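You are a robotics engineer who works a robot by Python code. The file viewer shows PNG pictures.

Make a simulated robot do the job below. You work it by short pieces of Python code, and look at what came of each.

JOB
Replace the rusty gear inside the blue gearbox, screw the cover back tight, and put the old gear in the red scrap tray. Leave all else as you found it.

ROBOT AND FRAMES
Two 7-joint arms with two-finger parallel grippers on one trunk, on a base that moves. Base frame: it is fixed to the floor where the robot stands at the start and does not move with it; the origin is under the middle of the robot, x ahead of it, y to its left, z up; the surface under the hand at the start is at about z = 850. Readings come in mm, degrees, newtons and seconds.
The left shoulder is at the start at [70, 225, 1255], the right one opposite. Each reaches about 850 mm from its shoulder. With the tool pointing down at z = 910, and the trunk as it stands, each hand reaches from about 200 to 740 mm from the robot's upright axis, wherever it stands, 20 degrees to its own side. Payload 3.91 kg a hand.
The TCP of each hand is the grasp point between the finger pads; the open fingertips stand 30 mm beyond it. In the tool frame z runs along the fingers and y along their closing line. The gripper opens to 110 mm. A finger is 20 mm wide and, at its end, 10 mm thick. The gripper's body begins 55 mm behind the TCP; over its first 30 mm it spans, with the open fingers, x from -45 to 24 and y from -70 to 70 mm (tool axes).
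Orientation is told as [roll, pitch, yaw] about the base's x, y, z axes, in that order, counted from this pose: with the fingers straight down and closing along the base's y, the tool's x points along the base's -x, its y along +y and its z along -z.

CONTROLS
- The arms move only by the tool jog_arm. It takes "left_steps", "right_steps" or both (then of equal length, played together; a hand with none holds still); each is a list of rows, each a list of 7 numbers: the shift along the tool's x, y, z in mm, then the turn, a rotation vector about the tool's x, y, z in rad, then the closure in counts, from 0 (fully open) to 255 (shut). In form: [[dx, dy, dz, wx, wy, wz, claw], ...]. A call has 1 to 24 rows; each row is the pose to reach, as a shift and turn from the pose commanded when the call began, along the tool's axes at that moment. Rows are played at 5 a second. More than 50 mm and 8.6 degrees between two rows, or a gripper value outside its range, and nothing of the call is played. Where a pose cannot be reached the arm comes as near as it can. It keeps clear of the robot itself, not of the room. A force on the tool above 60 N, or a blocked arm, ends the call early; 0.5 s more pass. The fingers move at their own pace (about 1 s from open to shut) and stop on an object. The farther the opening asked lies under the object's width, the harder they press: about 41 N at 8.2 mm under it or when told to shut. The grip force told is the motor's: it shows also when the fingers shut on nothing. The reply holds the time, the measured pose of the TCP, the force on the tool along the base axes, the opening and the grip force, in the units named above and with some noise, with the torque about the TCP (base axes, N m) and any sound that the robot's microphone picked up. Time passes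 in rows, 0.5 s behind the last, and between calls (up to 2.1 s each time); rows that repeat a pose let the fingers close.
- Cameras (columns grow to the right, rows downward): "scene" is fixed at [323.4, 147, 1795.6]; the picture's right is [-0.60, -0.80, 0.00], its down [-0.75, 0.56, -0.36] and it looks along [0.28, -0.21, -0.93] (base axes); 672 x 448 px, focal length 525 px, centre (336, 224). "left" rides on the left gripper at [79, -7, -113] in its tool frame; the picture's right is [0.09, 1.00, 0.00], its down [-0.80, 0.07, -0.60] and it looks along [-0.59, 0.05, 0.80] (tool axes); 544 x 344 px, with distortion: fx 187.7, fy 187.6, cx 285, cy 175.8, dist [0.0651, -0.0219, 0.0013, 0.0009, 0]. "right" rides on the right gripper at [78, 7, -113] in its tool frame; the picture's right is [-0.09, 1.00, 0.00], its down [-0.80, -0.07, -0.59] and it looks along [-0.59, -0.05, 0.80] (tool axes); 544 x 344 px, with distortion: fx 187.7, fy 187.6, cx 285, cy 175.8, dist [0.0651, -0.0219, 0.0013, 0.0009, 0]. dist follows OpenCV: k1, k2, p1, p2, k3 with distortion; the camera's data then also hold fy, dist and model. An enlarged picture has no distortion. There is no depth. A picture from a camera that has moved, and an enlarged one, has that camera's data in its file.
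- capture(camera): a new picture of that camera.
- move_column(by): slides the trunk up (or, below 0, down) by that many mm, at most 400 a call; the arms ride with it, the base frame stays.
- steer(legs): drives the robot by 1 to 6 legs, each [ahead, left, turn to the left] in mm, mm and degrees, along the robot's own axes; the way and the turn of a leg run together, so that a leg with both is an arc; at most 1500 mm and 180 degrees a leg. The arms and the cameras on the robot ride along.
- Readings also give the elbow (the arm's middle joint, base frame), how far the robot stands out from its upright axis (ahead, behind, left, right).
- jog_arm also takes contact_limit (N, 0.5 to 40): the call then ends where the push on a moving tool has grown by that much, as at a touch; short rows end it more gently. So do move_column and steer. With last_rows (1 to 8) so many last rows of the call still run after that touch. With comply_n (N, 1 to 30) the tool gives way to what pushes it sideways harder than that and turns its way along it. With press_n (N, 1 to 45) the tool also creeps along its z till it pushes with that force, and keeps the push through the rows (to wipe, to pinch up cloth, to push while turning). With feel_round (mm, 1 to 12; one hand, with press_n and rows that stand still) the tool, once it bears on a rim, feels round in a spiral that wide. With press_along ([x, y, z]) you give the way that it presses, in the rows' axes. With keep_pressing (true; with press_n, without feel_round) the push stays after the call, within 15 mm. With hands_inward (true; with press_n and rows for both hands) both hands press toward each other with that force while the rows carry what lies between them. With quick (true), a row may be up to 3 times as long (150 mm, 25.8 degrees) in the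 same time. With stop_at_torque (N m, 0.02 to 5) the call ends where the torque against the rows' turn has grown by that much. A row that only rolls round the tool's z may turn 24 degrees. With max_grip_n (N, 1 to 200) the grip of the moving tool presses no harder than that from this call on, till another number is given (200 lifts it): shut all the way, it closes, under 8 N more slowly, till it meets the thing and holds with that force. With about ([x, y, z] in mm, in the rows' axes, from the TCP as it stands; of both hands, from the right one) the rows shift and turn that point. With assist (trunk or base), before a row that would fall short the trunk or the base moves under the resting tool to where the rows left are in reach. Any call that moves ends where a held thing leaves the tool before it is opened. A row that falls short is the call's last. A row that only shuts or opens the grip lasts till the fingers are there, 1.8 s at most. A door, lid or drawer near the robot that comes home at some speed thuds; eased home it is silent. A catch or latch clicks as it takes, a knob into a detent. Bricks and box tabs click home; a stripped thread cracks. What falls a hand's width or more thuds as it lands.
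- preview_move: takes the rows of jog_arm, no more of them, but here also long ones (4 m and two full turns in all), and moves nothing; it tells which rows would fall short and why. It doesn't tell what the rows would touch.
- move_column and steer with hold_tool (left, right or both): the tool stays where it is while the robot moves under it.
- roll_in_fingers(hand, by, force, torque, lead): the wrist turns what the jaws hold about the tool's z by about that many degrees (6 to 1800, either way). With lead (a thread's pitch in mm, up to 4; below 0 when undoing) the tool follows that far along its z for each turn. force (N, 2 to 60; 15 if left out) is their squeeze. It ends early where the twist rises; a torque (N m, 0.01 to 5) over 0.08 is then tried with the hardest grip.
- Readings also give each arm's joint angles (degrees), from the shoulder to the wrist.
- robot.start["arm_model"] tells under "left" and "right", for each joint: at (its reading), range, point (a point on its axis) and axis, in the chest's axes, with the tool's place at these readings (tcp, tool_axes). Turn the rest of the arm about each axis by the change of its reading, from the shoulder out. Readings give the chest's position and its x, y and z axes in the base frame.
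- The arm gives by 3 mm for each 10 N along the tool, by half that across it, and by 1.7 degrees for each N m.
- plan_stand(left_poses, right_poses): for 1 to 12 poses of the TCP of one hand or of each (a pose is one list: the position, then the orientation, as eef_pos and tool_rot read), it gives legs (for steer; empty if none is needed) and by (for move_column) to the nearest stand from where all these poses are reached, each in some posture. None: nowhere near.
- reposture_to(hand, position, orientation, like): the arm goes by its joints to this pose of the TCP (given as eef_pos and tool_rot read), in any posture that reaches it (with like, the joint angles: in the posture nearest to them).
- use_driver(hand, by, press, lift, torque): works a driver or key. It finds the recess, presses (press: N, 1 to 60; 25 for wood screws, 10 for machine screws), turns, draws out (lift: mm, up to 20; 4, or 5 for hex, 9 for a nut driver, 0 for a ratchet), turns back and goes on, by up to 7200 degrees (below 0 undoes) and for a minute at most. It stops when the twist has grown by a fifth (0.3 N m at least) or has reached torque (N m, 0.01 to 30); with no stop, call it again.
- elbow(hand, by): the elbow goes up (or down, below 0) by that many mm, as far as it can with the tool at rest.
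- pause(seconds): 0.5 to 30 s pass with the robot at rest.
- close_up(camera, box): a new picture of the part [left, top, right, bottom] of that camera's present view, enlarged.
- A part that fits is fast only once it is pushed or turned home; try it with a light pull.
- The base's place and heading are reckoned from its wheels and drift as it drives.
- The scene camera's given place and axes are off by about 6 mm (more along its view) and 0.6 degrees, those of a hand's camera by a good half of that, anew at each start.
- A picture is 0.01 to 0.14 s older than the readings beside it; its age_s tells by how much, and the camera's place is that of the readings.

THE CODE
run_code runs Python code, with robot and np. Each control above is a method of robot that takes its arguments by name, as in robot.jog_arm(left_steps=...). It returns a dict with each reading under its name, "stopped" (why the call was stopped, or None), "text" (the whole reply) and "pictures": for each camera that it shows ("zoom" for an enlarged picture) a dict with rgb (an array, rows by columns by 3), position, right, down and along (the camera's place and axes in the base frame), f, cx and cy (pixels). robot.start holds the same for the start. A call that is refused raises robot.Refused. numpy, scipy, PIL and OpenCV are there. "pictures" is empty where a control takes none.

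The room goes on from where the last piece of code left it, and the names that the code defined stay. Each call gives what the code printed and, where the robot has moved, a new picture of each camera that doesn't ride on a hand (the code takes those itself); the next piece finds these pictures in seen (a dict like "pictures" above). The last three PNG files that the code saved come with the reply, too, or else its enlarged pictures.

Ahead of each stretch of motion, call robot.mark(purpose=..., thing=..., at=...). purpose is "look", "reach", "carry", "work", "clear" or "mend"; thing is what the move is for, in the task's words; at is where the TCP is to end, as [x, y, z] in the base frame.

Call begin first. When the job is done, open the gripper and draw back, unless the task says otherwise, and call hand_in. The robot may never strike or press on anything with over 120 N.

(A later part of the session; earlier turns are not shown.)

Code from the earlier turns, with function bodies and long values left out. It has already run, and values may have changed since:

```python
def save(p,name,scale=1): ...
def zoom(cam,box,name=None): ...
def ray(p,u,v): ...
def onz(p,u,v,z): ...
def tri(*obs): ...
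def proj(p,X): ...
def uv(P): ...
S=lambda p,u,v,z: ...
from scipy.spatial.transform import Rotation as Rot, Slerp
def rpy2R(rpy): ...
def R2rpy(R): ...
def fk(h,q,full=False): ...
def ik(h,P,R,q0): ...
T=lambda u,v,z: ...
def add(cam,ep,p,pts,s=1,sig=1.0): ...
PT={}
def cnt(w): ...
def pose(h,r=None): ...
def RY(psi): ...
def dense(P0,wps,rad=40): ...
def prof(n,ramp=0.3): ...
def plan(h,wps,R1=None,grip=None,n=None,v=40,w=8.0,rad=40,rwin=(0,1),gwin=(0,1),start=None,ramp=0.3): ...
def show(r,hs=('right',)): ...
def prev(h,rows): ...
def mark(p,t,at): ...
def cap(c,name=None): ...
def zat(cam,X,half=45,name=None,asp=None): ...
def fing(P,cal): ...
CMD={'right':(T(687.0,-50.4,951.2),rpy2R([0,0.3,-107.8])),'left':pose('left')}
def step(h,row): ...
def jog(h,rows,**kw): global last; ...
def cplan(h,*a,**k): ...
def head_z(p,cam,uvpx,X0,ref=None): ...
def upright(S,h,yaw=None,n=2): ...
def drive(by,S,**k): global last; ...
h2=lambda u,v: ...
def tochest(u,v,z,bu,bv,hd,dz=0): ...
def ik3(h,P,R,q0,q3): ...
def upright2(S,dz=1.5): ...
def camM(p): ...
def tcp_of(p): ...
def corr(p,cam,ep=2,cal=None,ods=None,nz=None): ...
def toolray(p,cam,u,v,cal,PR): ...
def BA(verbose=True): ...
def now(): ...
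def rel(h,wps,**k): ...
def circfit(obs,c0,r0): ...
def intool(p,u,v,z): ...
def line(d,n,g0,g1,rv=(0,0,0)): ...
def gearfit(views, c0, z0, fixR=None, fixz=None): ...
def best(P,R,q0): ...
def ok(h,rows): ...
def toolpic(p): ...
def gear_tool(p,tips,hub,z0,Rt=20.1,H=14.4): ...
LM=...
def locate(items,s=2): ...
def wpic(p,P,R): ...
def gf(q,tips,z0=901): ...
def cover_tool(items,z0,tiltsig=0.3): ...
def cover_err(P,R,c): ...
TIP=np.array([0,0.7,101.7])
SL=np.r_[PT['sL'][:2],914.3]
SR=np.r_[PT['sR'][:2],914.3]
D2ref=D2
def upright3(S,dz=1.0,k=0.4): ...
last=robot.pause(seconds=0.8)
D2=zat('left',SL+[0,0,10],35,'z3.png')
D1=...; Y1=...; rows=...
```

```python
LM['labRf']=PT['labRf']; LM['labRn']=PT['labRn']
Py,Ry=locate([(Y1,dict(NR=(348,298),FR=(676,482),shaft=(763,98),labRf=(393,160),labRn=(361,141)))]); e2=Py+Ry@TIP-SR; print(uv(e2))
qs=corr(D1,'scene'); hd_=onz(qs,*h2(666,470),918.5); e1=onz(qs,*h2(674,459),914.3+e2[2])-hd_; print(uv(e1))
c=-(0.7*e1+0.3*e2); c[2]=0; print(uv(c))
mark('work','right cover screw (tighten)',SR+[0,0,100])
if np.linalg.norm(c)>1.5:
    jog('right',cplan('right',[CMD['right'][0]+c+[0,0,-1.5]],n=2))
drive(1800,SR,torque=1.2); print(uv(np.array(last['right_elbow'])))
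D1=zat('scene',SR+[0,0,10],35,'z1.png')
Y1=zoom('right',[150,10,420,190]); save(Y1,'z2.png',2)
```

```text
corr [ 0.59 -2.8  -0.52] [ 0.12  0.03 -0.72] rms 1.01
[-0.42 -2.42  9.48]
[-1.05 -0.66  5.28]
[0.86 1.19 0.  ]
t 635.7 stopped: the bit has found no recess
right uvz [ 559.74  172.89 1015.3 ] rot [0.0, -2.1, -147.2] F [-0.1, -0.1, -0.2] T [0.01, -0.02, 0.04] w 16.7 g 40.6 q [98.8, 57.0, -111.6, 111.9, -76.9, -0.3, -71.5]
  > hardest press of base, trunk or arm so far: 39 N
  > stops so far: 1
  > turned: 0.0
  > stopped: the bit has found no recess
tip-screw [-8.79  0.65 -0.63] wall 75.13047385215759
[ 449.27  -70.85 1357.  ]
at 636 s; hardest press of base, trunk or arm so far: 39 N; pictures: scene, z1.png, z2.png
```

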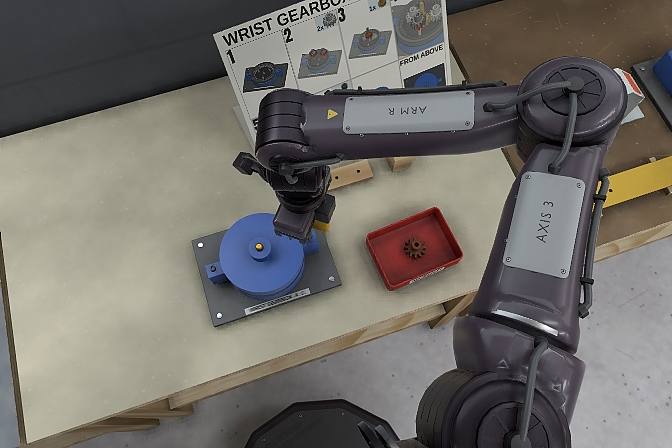

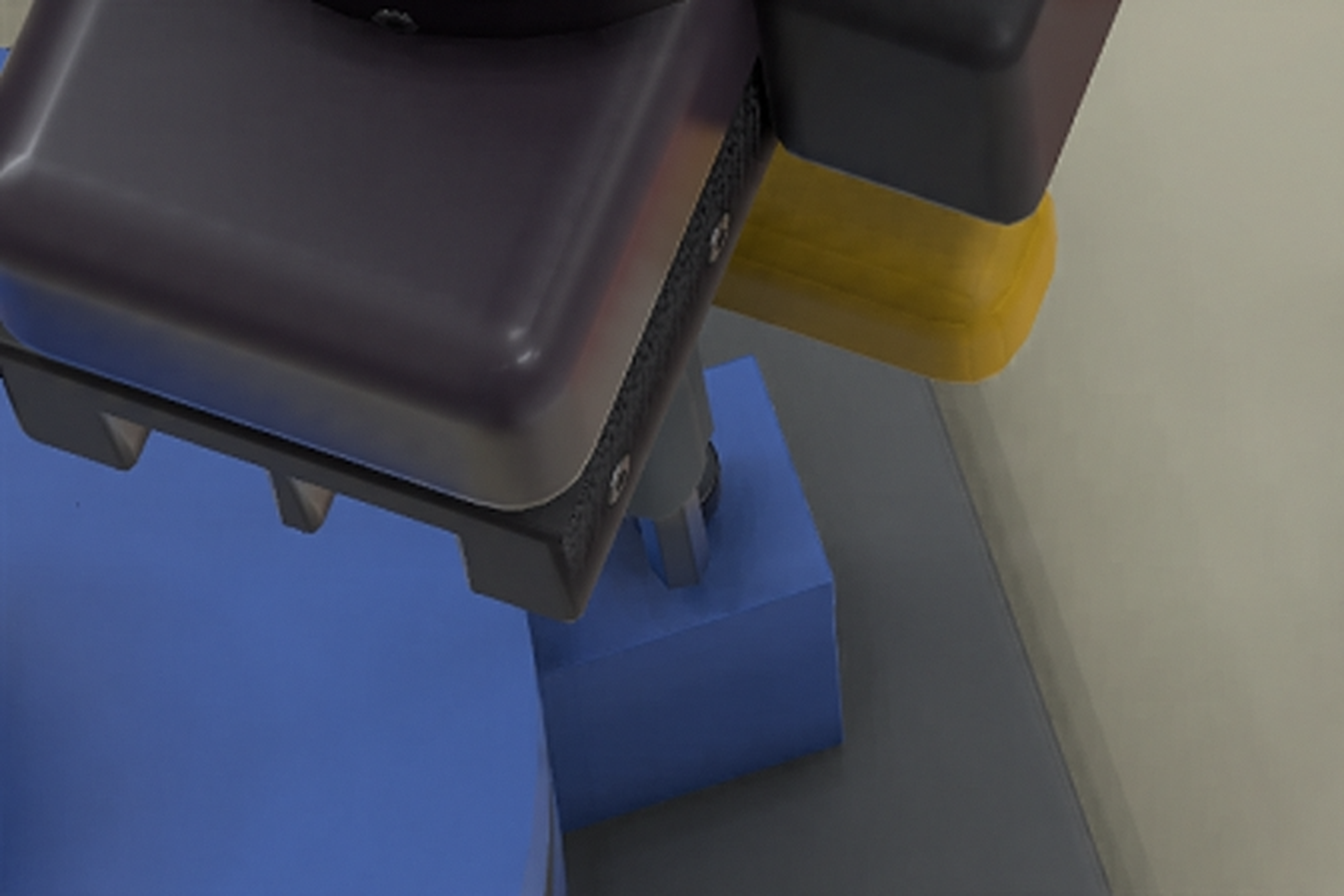

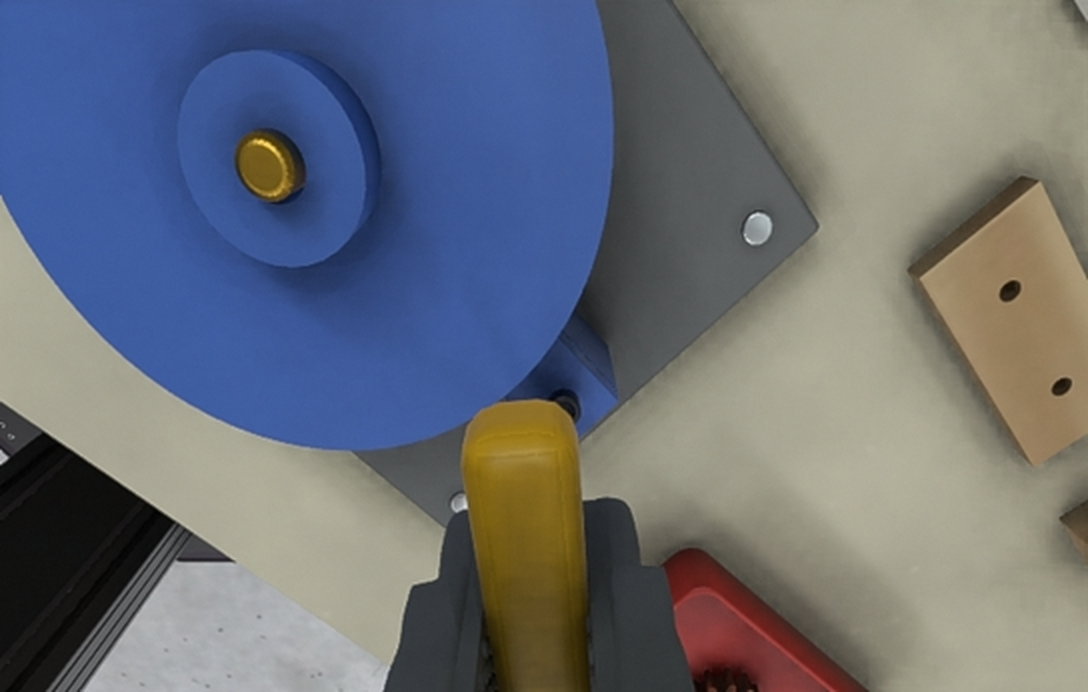

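```python
LM.update(rhL=PT['hL'],rhR=PT['hR'],rNL=PT['rNL'],rNR=PT['rNR'])
Py,Ry=locate([(Y1,dict(FR=(757,228),shaft=(263,165),rhL=(1010,291),rhR=(1061,386),rNL=(910,272),rNR=(1037,466)))]); e2=Py+Ry@TIP-SR; print(uv(e2),R2rpy(Ry))
qs=corr(D1,'scene'); print(uv(onz(qs,*h2(679,560),914.3+e2[2])-hd_))
CMD['right']=(Py,Ry)
R1=RY(-55); tgt=SR+[0,0,10.5]-R1@TIP
rows=cplan('right',[Py+[0,0,16],tgt+[0,0,5],tgt],R1,rad=[4,4],rwin=(0.12,0.95),ramp=0.2)
tips=[uv(Py+Ry@r[:3]+Ry@Rot.from_rotvec(r[3:6]).as_matrix()@TIP-SR) for r in rows]; print(np.array(tips))
```

```text
corr [-0.75 -0.78  0.92] [ 0.07 -0.04 -0.01] rms 1.99
[-8.03 -0.61 -1.01] [   0.03   -2.01 -147.21]
[-6.97  1.2  -5.21]
[[-8.03 -0.61 -0.45]
 [-8.03 -0.61  1.08]
 [-7.8  -0.51  3.09]
 [-7.39 -0.29  5.16]
 [-7.02 -0.02  7.22]
 [-6.69  0.3   9.28]
 [-6.39  0.66 11.35]
 [-5.77  0.86 13.36]
 [-4.35  0.63 14.83]
 [-2.44  0.14 15.23]
 [-0.73 -0.26 14.43]
 [-0.05 -0.16 12.59]
 [ 0.    0.   11.07]
 [ 0.    0.   10.5 ]]
at 636 s; hardest press of base, trunk or arm so far: 39 N; pictures: none, as the robot has not moved
```

```python
rows=cplan('right',[Py+[0,0,16],tgt+[0,0,5],tgt],R1,rad=[4,4],rwin=(0.24,0.97),ramp=0.2)
if ok('right',rows):
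    mark('mend','T-handle hex key back over the right cover screw',tgt)
    jog('right',rows)
    D1=zat('scene',SR+[0,0,10],30,'z1.png')
    Y1=zoom('right',[150,10,420,190]); save(Y1,'z2.png',2)
    Y2=zoom('right',[245,85,325,140]); save(Y2,'z3.png',2)
```

```text
15 rows: every row is in reach
t 638.9 stopped: None
right uvz [ 566.3   167.85 1027.5 ] rot [0.1, -0.1, -72.4] F [-0.5, 0.2, 0.1] T [-0.01, 0.01, 0.01] w 16.7 g 41.3 q [108.2, 57.7, -120.5, 113.9, -72.4, 2.5, -146.3]
  > right joints allow a turn about the tool's z of: [320.0, -30.0]
  > hardest press of base, trunk or arm so far: 39 N
  > stops so far: 1
  cmd [ 566.13  168.51 1026.5 ] [  0.    0.  -72.8] err [ 0.16 -0.66  1.  ]
at 639 s; hardest press of base, trunk or arm so far: 39 N; pictures: scene, z1.png, z2.png, z3.png
```

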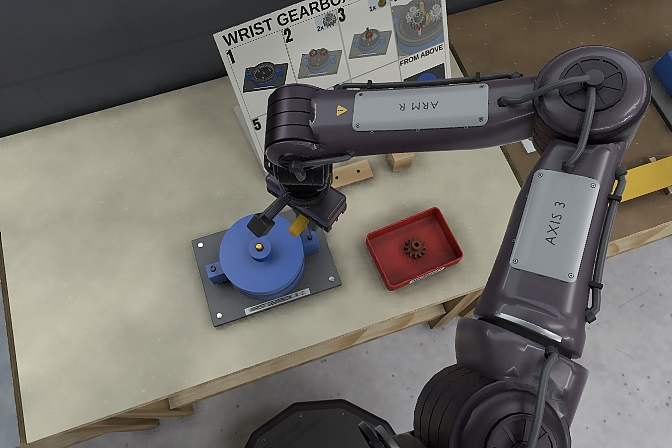

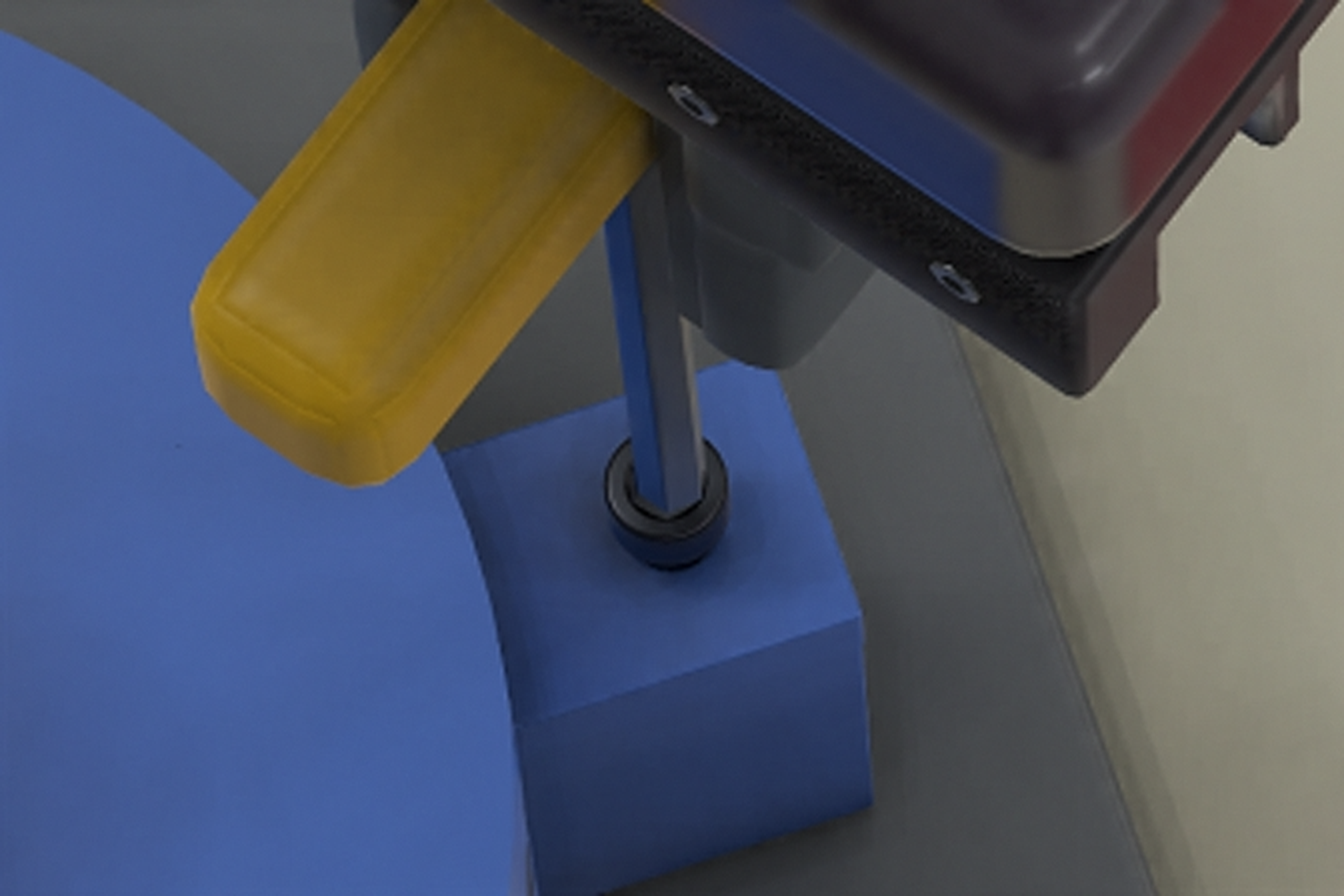

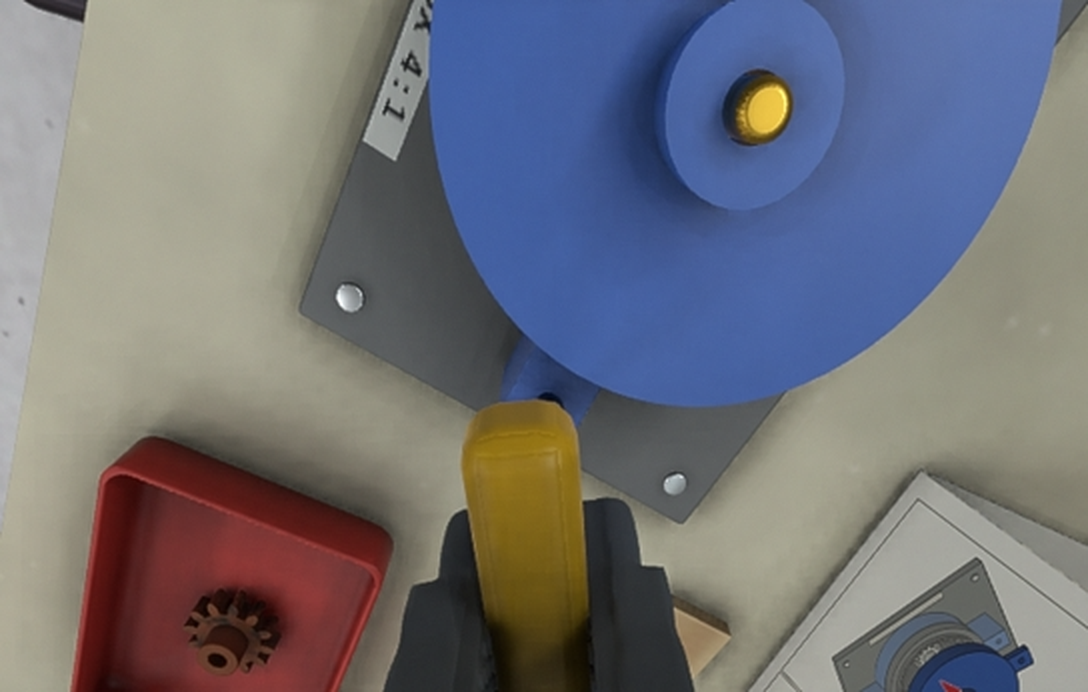

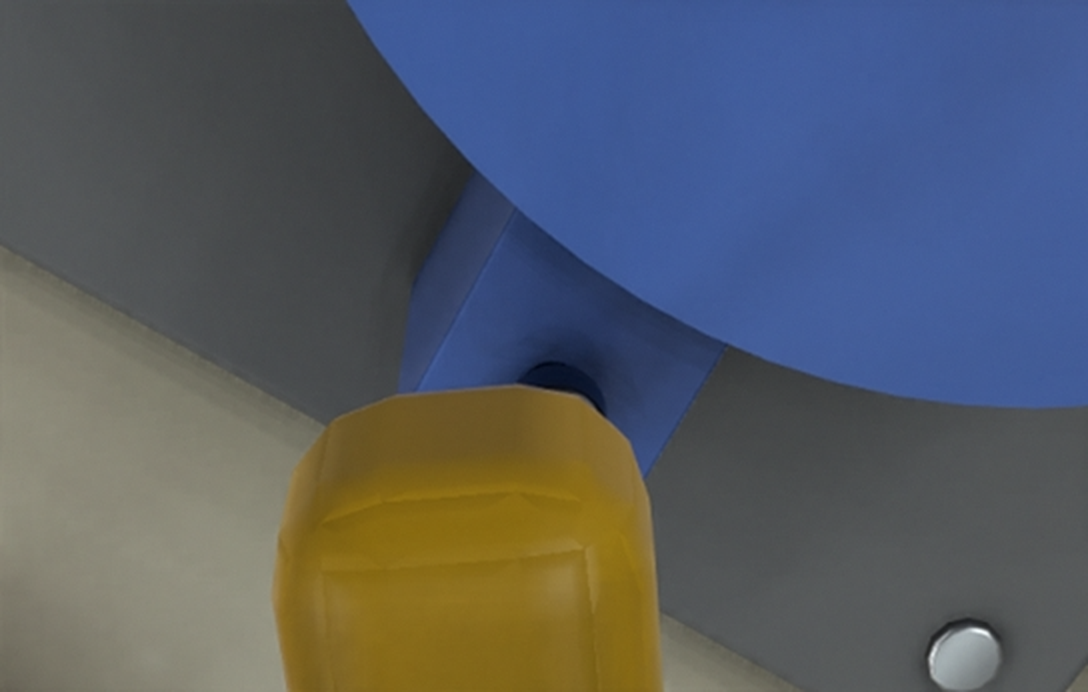

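```python
Py,Ry=locate([(Y1,dict(NR=(350,298),FR=(674,483),shaft=(766,107),labRf=(396,161),labRn=(363,142)))]); e2=Py+Ry@TIP-SR; print(uv(e2),R2rpy(Ry))
qs=corr(D1,'scene'); hd_=onz(qs,*h2(666,487),918.5); print('head',uv(hd_-SR), 'lug',uv(onz(qs,*h2(860,613),908.3)-PT['lugRn']))
for h in (e2[2]-1,e2[2],e2[2]+1): print(uv(onz(qs,*h2(669,479),914.3+h)-hd_))
```

```text
corr [-0.76 -2.05 -0.45] [ 0.08 -0.01 -0.46] rms 0.86
[-1.   -1.72 10.48] [  0.21   0.04 -72.84]
head [-0.21  0.06  4.2 ] lug [-0.25 -0.19 -0.04]
[-1.28 -0.06  5.28]
[-1.63  0.01  6.28]
[-1.97  0.08  7.28]
at 639 s; hardest press of base, trunk or arm so far: 39 N; pictures: none, as the robot has not moved
```

```python
jog('right',cplan('right',[CMD['right'][0]+T(1.6,0.3,-2)],n=2))
D1=zat('scene',SR+[0,0,10],30,'z1.png')
Y1=zoom('right',[150,10,420,190]); save(Y1,'z2.png',2)
```

```text
t 639.6 stopped: None
right uvz [ 568.14  168.97 1024.9 ] rot [0.1, -0.1, -72.5] F [-0.7, 1.0, -0.7] T [0.0, -0.01, 0.02] w 16.7 g 41.5 q [107.9, 57.4, -120.5, 113.5, -72.1, 2.5, -146.3]
  > right joints allow a turn about the tool's z of: [320.0, -30.0]
  > hardest press of base, trunk or arm so far: 39 N
  > stops so far: 1
  cmd [ 567.73  168.81 1024.5 ] [  0.    0.  -72.8] err [0.41 0.16 0.4 ]
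at 640 s; hardest press of base, trunk or arm so far: 39 N; pictures: scene, z1.png, z2.png
```

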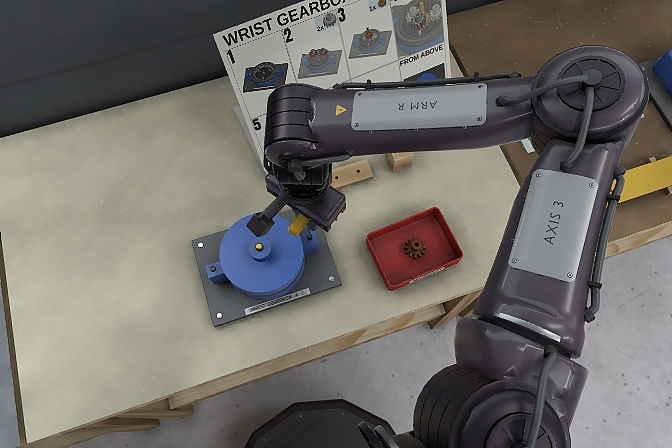

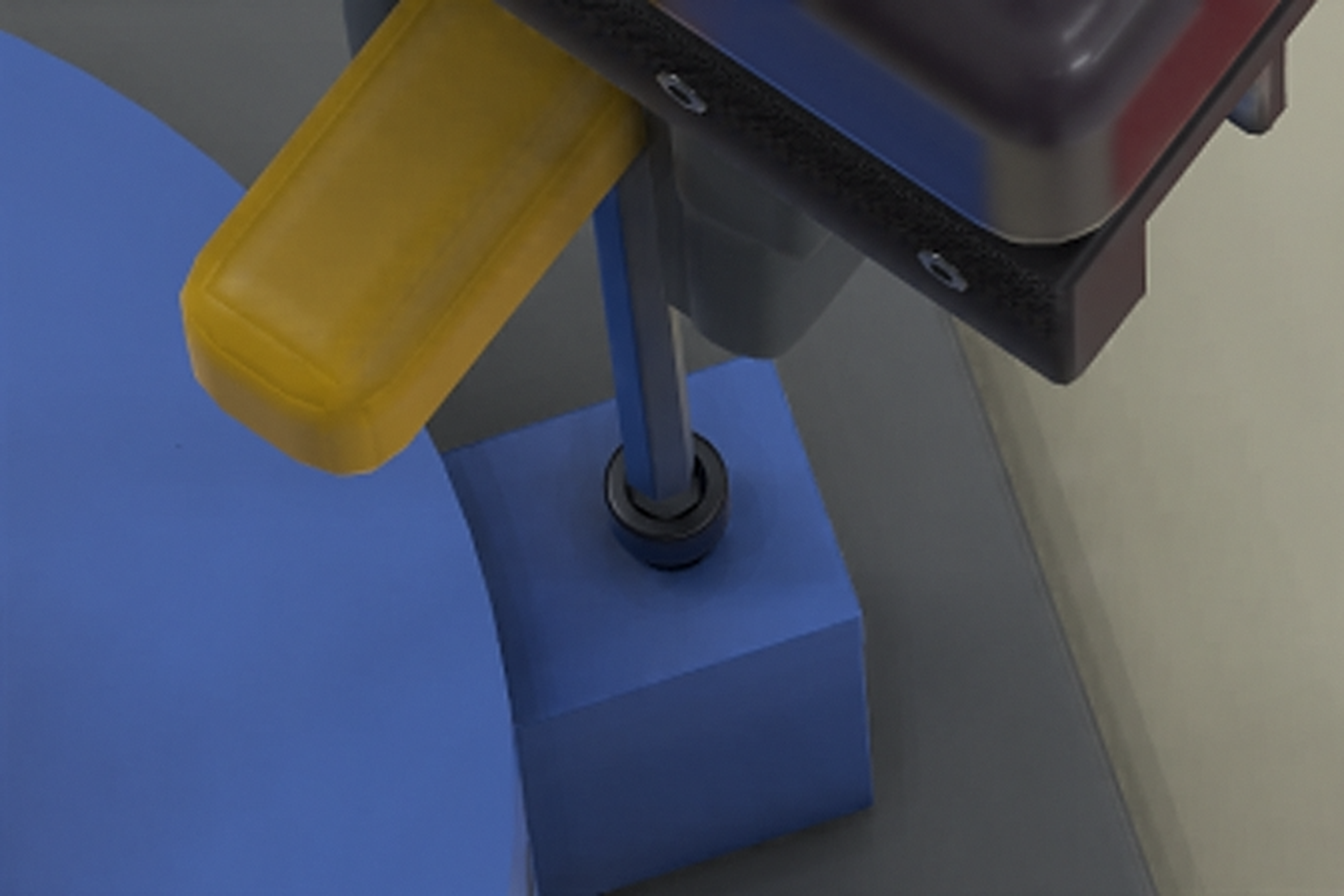

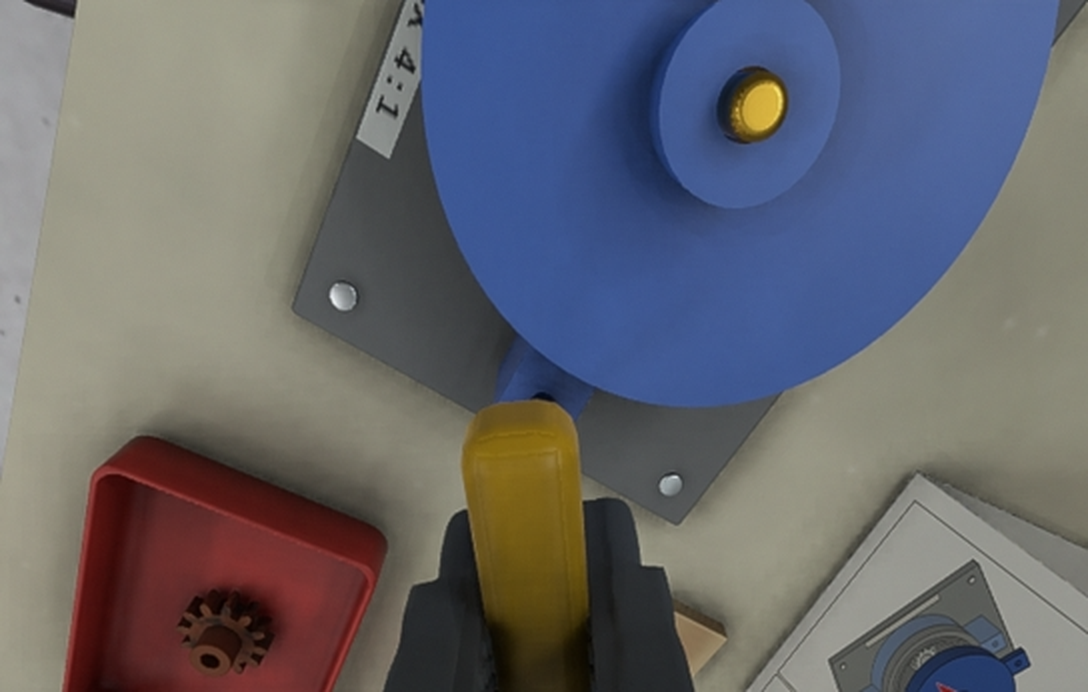

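```python
mark('work','right cover screw (tighten)',SR+[0,0,100])
drive(1800,SR,torque=1.2); print(uv(np.array(last['right_elbow'])))
D1=zat('scene',SR+[0,0,10],30,'z1.png')
Y1=zoom('right',[150,10,420,190]); save(Y1,'z2.png',2)
```

```text
t 688.8 stopped: None
right uvz [ 566.14  170.32 1022.1 ] rot [0.2, -1.5, 1.7] F [-0.4, 0.1, -0.8] T [-0.03, -0.01, 0.01] w 16.7 g 41.0 q [89.1, 61.7, -97.3, 113.2, -81.3, -4.8, 136.8]
  > hardest press of base, trunk or arm so far: 39 N
  > stops so far: 1
  > turned: 896.0
tip-screw [1.59 3.29 6.14] wall 79.06796097755432
[ 431.86  -89.26 1326.  ]
at 689 s; hardest press of base, trunk or arm so far: 39 N; pictures: scene, z1.png, z2.png
```

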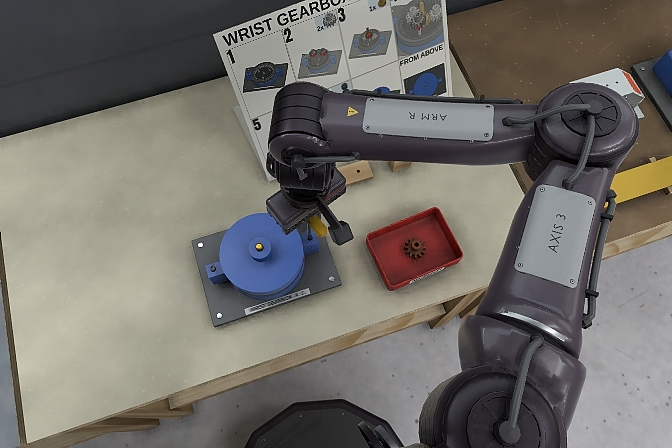

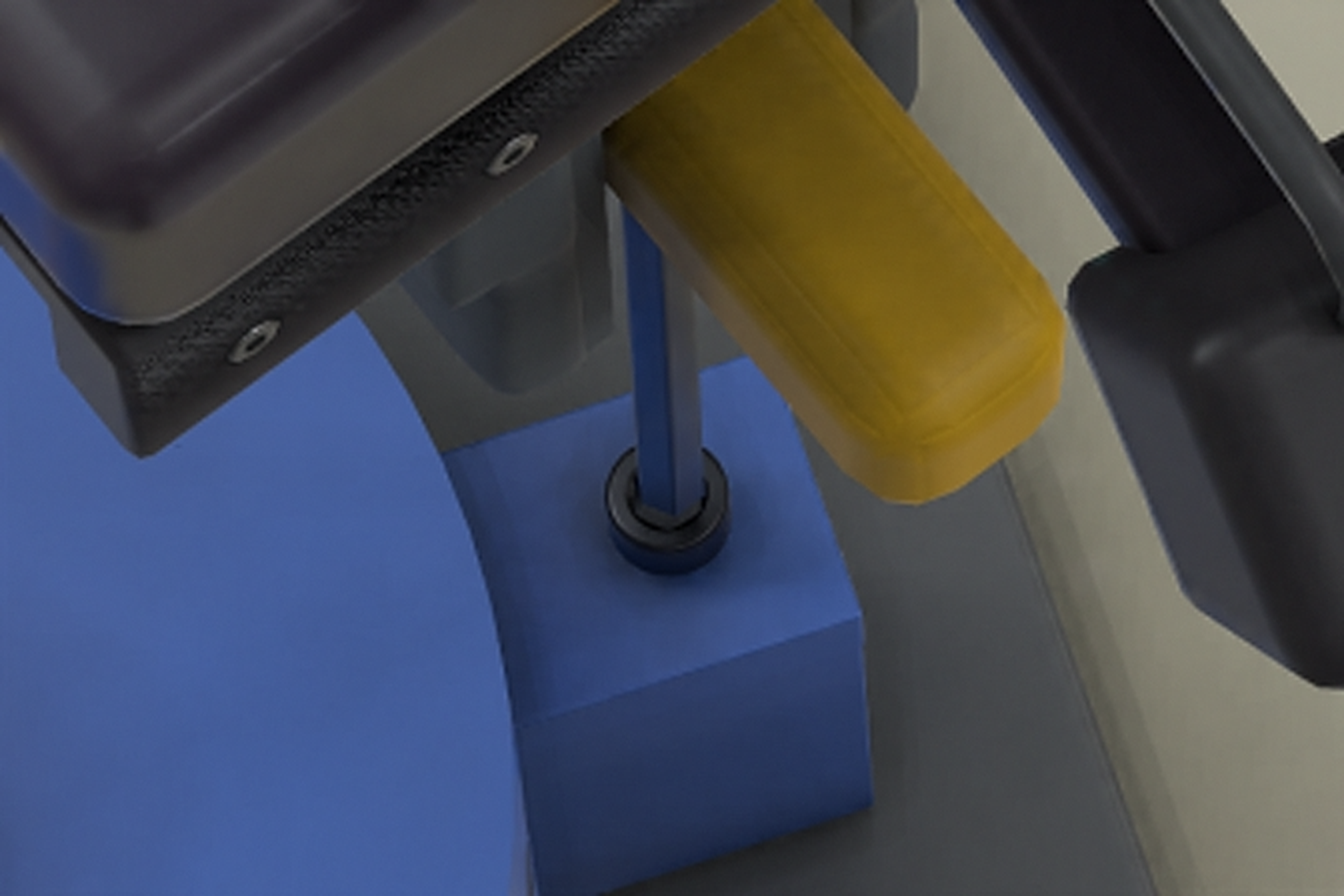

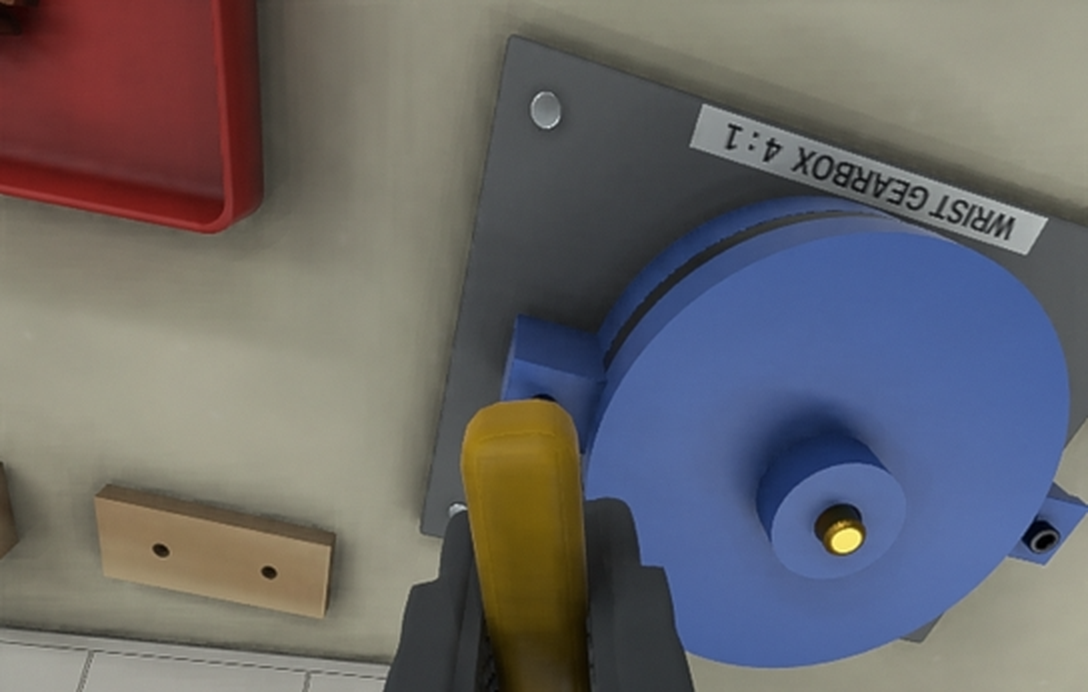

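```python
e=upright3(SR,1.0,k=0.0)
last=robot.elbow(hand='right',by=45); show(last)
D1=zat('scene',SR+[0,0,10],30,'z1.png')
Y1=zoom('right',[150,10,420,190]); save(Y1,'z2.png',2)
```

```text
t 689.7 stopped: None
right uvz [ 567.53  170.24 1023.3 ] rot [0.0, -0.2, 2.1] F [-1.1, 0.4, 0.1] T [-0.01, -0.01, -0.02] w 16.7 g 41.1 q [86.9, 60.5, -94.6, 111.5, -83.5, -4.3, 135.9]
  > right joints allow a turn about the tool's z of: [30.0, -310.0]
  > hardest press of base, trunk or arm so far: 39 N
  > stops so far: 1
  cmd [ 567.55  170.51 1022.46] [0.   0.   1.67] err [-0.02 -0.27  0.84]
tip-screw [1.85 3.26 7.77] [-0.   -0.27  2.12]
t 690.9 stopped: None
right uvz [ 566.84  171.07 1023.7 ] rot [0.0, -0.2, 2.1] F [-0.1, -0.2, -0.1] T [-0.02, 0.0, -0.01] w 16.7 g 41.0 q [103.0, 58.1, -114.8, 112.7, -74.5, 0.8, 138.3]
  > hardest press of base, trunk or arm so far: 39 N
  > stops so far: 1
at 691 s; hardest press of base, trunk or arm so far: 39 N; pictures: scene, z1.png, z2.png
```

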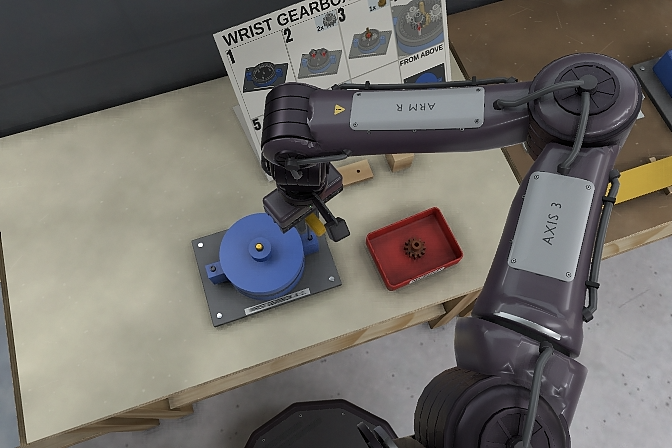

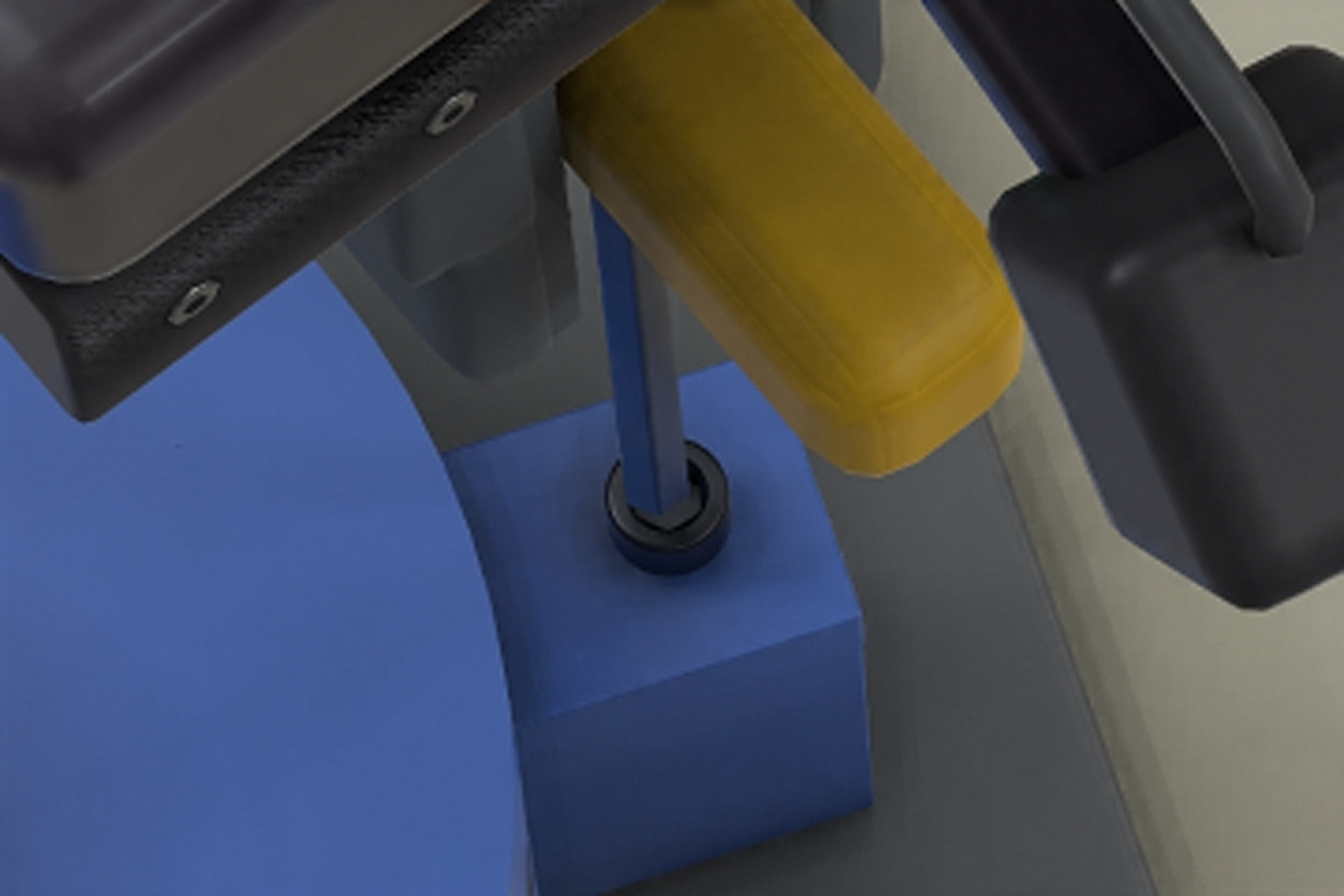

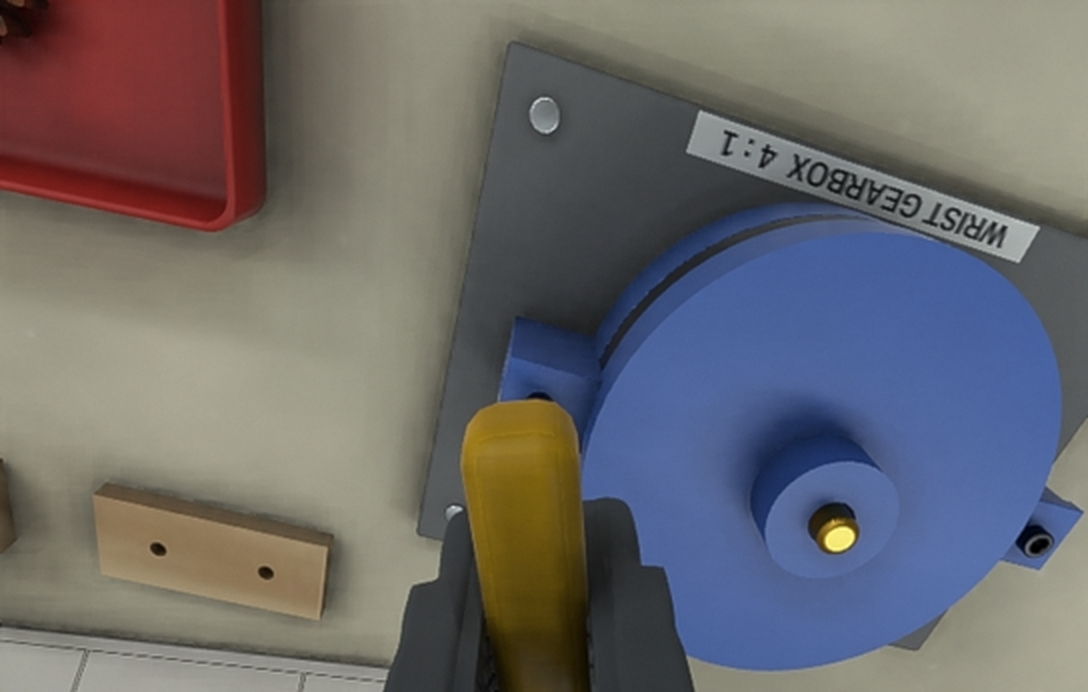

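```python
drive(1080,SR,torque=1.2); print(uv(np.array(last['right_elbow'])))
D1=zat('scene',SR+[0,0,10],30,'z1.png')
Y1=zoom('right',[150,10,420,190]); save(Y1,'z2.png',2)
```

```text
t 737.4 stopped: the grip bears no more twist
right uvz [ 565.81  169.69 1013.7 ] rot [-0.3, -0.8, 158.8] F [-1.8, 1.2, 2.2] T [0.1, 0.15, -0.01] w 16.7 g 40.5 q [104.4, 57.9, -117.6, 112.5, -72.8, 1.9, -18.6]
  > hardest press of base, trunk or arm so far: 39 N
  > stops so far: 1
  > turned: 447.0
  > stopped: the grip bears no more twist
tip-screw [-2.32  0.7  -2.29] wall 93.5503351688385
[ 438.51  -77.25 1362.1 ]
at 737 s; hardest press of base, trunk or arm so far: 39 N; pictures: scene, z1.png, z2.png
```

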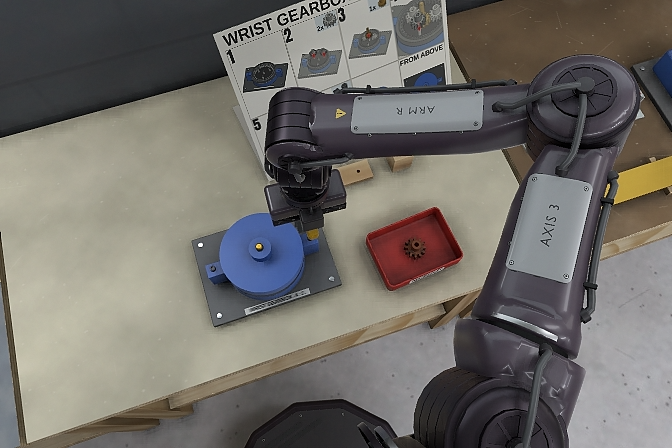

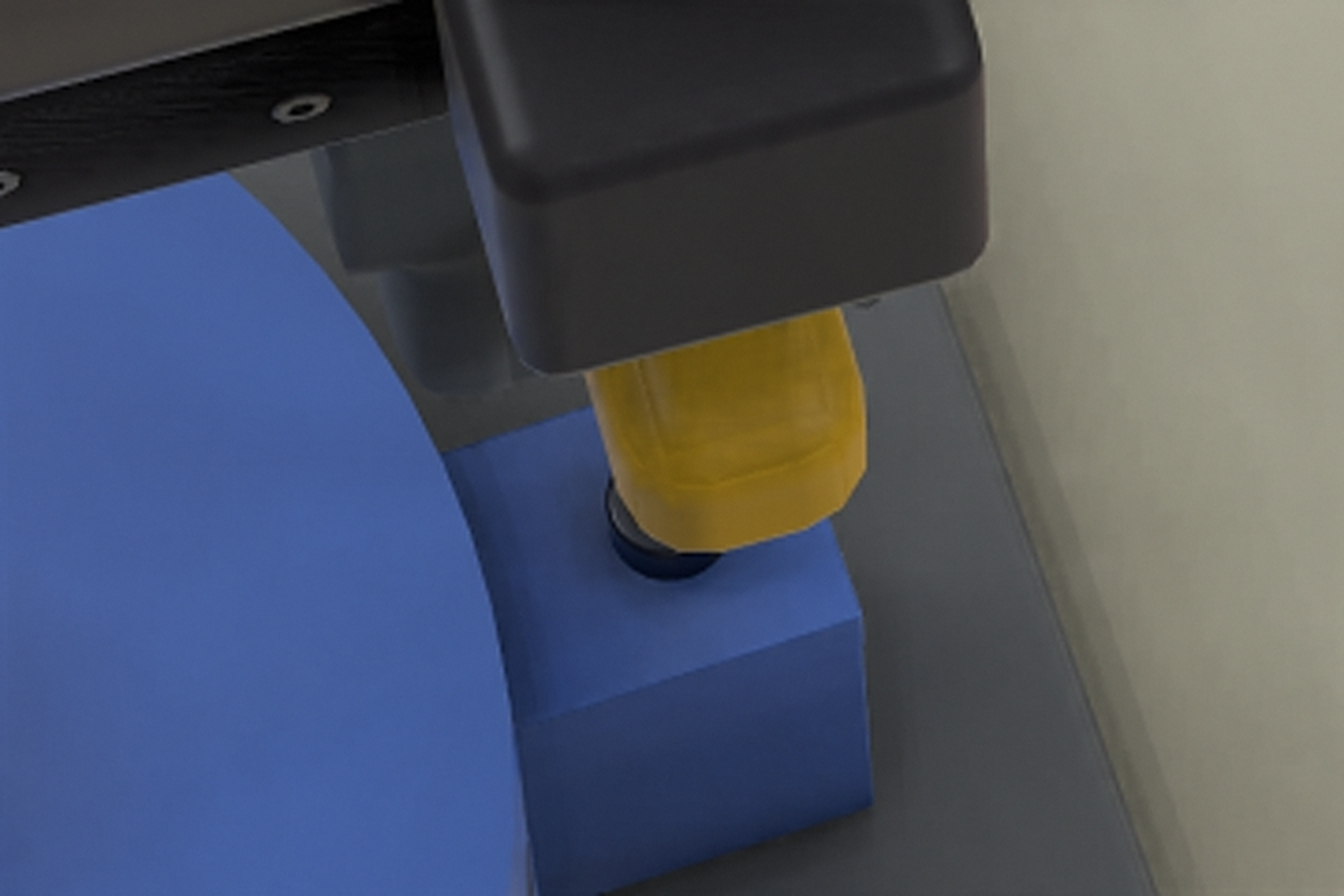

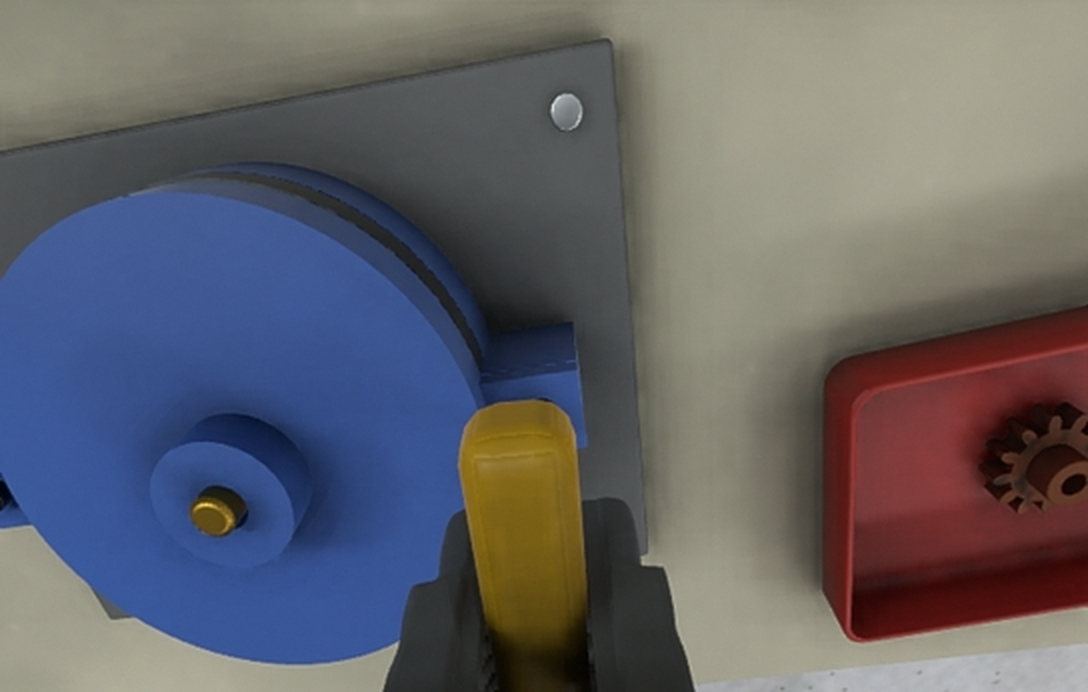

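```python
CMD['right']=now()
rows=[[0,0,2.0,0,0,np.radians(a),255] for a in (1,3,5,7,9,10.5,12,12,12)]
jog('right',rows,stop_at_torque=0.9)
```

```text
t 740.1 stopped: None
right uvz [ 565.95  170.89 1014.3 ] rot [0.0, -0.4, 148.6] F [-2.8, 0.1, 8.2] T [0.03, -0.09, 0.77] w 17.2 g 40.9 q [103.3, 58.0, -116.3, 112.6, -73.4, 1.0, -8.2]
  > right joints allow a turn about the tool's z of: [180.0, -170.0]
  > hardest press of base, trunk or arm so far: 39 N
  > stops so far: 1
  cmd [ 565.64  169.35 1011.83] [ -0.3   -0.86 146.78] err [0.31 1.54 2.47]
at 740 s; hardest press of base, trunk or arm so far: 39 N; pictures: scene
```

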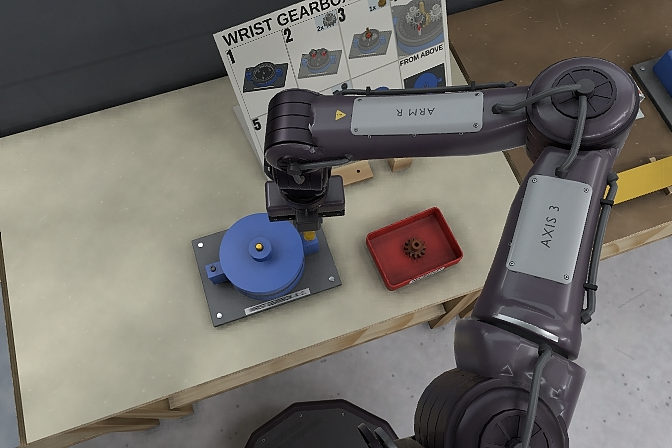

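```python
mark('clear','right cover screw',CMD['right'][0]+[0,0,12])
jog('right',[[0,0,-1.5,0,0,np.radians(-5),255],[0,0,-3,0,0,np.radians(-7),255],[0,0,-7,0,0,np.radians(-7),255],[0,0,-12,0,0,np.radians(-7),255]],contact_limit=15)
if not last['stopped']:
    Kh=PT['khole'].copy(); P0=CMD['right'][0]; R1=RY(-90); tgt=Kh+[0,0,7]-R1@TIP
    rows=cplan('right',[P0+[0,0,22],tgt+[0,0,36],tgt],R1,rad=[20,25],rwin=(0.02,0.93),ramp=0.22,w=8.3)
    if ok('right',rows):
        mark('carry','T-handle hex key back to its block',Kh+[0,0,57])
        jog('right',rows)
        D1=zat('scene',Kh+[0,0,10],30,'z1.png')
        D2=zoom('right',[235,60,335,150]); save(D2,'z2.png',2)
        D3=zoom('scene',[180,190,360,330]); save(D3,'z3.png',2)
```

```text
t 741.3 stopped: None
right uvz [ 565.44  169.88 1024.4 ] rot [-0.1, -0.6, 154.0] F [-0.1, 0.1, -0.3] T [0.01, 0.01, 0.01] w 17.0 g 40.7 q [104.6, 58.6, -115.6, 113.2, -74.9, 2.3, -13.4]
  > right joints allow a turn about the tool's z of: [180.0, -160.0]
  > hardest press of base, trunk or arm so far: 39 N
  > stops so far: 1
  cmd [ 565.8   169.24 1023.83] [ -0.41  -0.82 153.78] err [-0.36  0.64  0.57]
16 rows: every row is in reach
t 745.5 stopped: None
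right uvz [ 687.59  -51.26 1005.  ] rot [0.3, 0.0, -107.9] F [-0.2, -0.5, -0.3] T [0.0, 0.0, -0.04] w 17.0 g 41.1 q [110.3, 64.9, -132.4, 74.9, -68.4, 14.0, -155.1]
  > right joints allow a turn about the tool's z of: [330.0, -20.0]
  > hardest press of base, trunk or arm so far: 39 N
  > stops so far: 1
  cmd [ 686.44  -53.06 1004.96] [   0.     0.  -107.8] err [1.15 1.8  0.04]
at 746 s; hardest press of base, trunk or arm so far: 39 N; pictures: scene, z1.png, z2.png, z3.png
```

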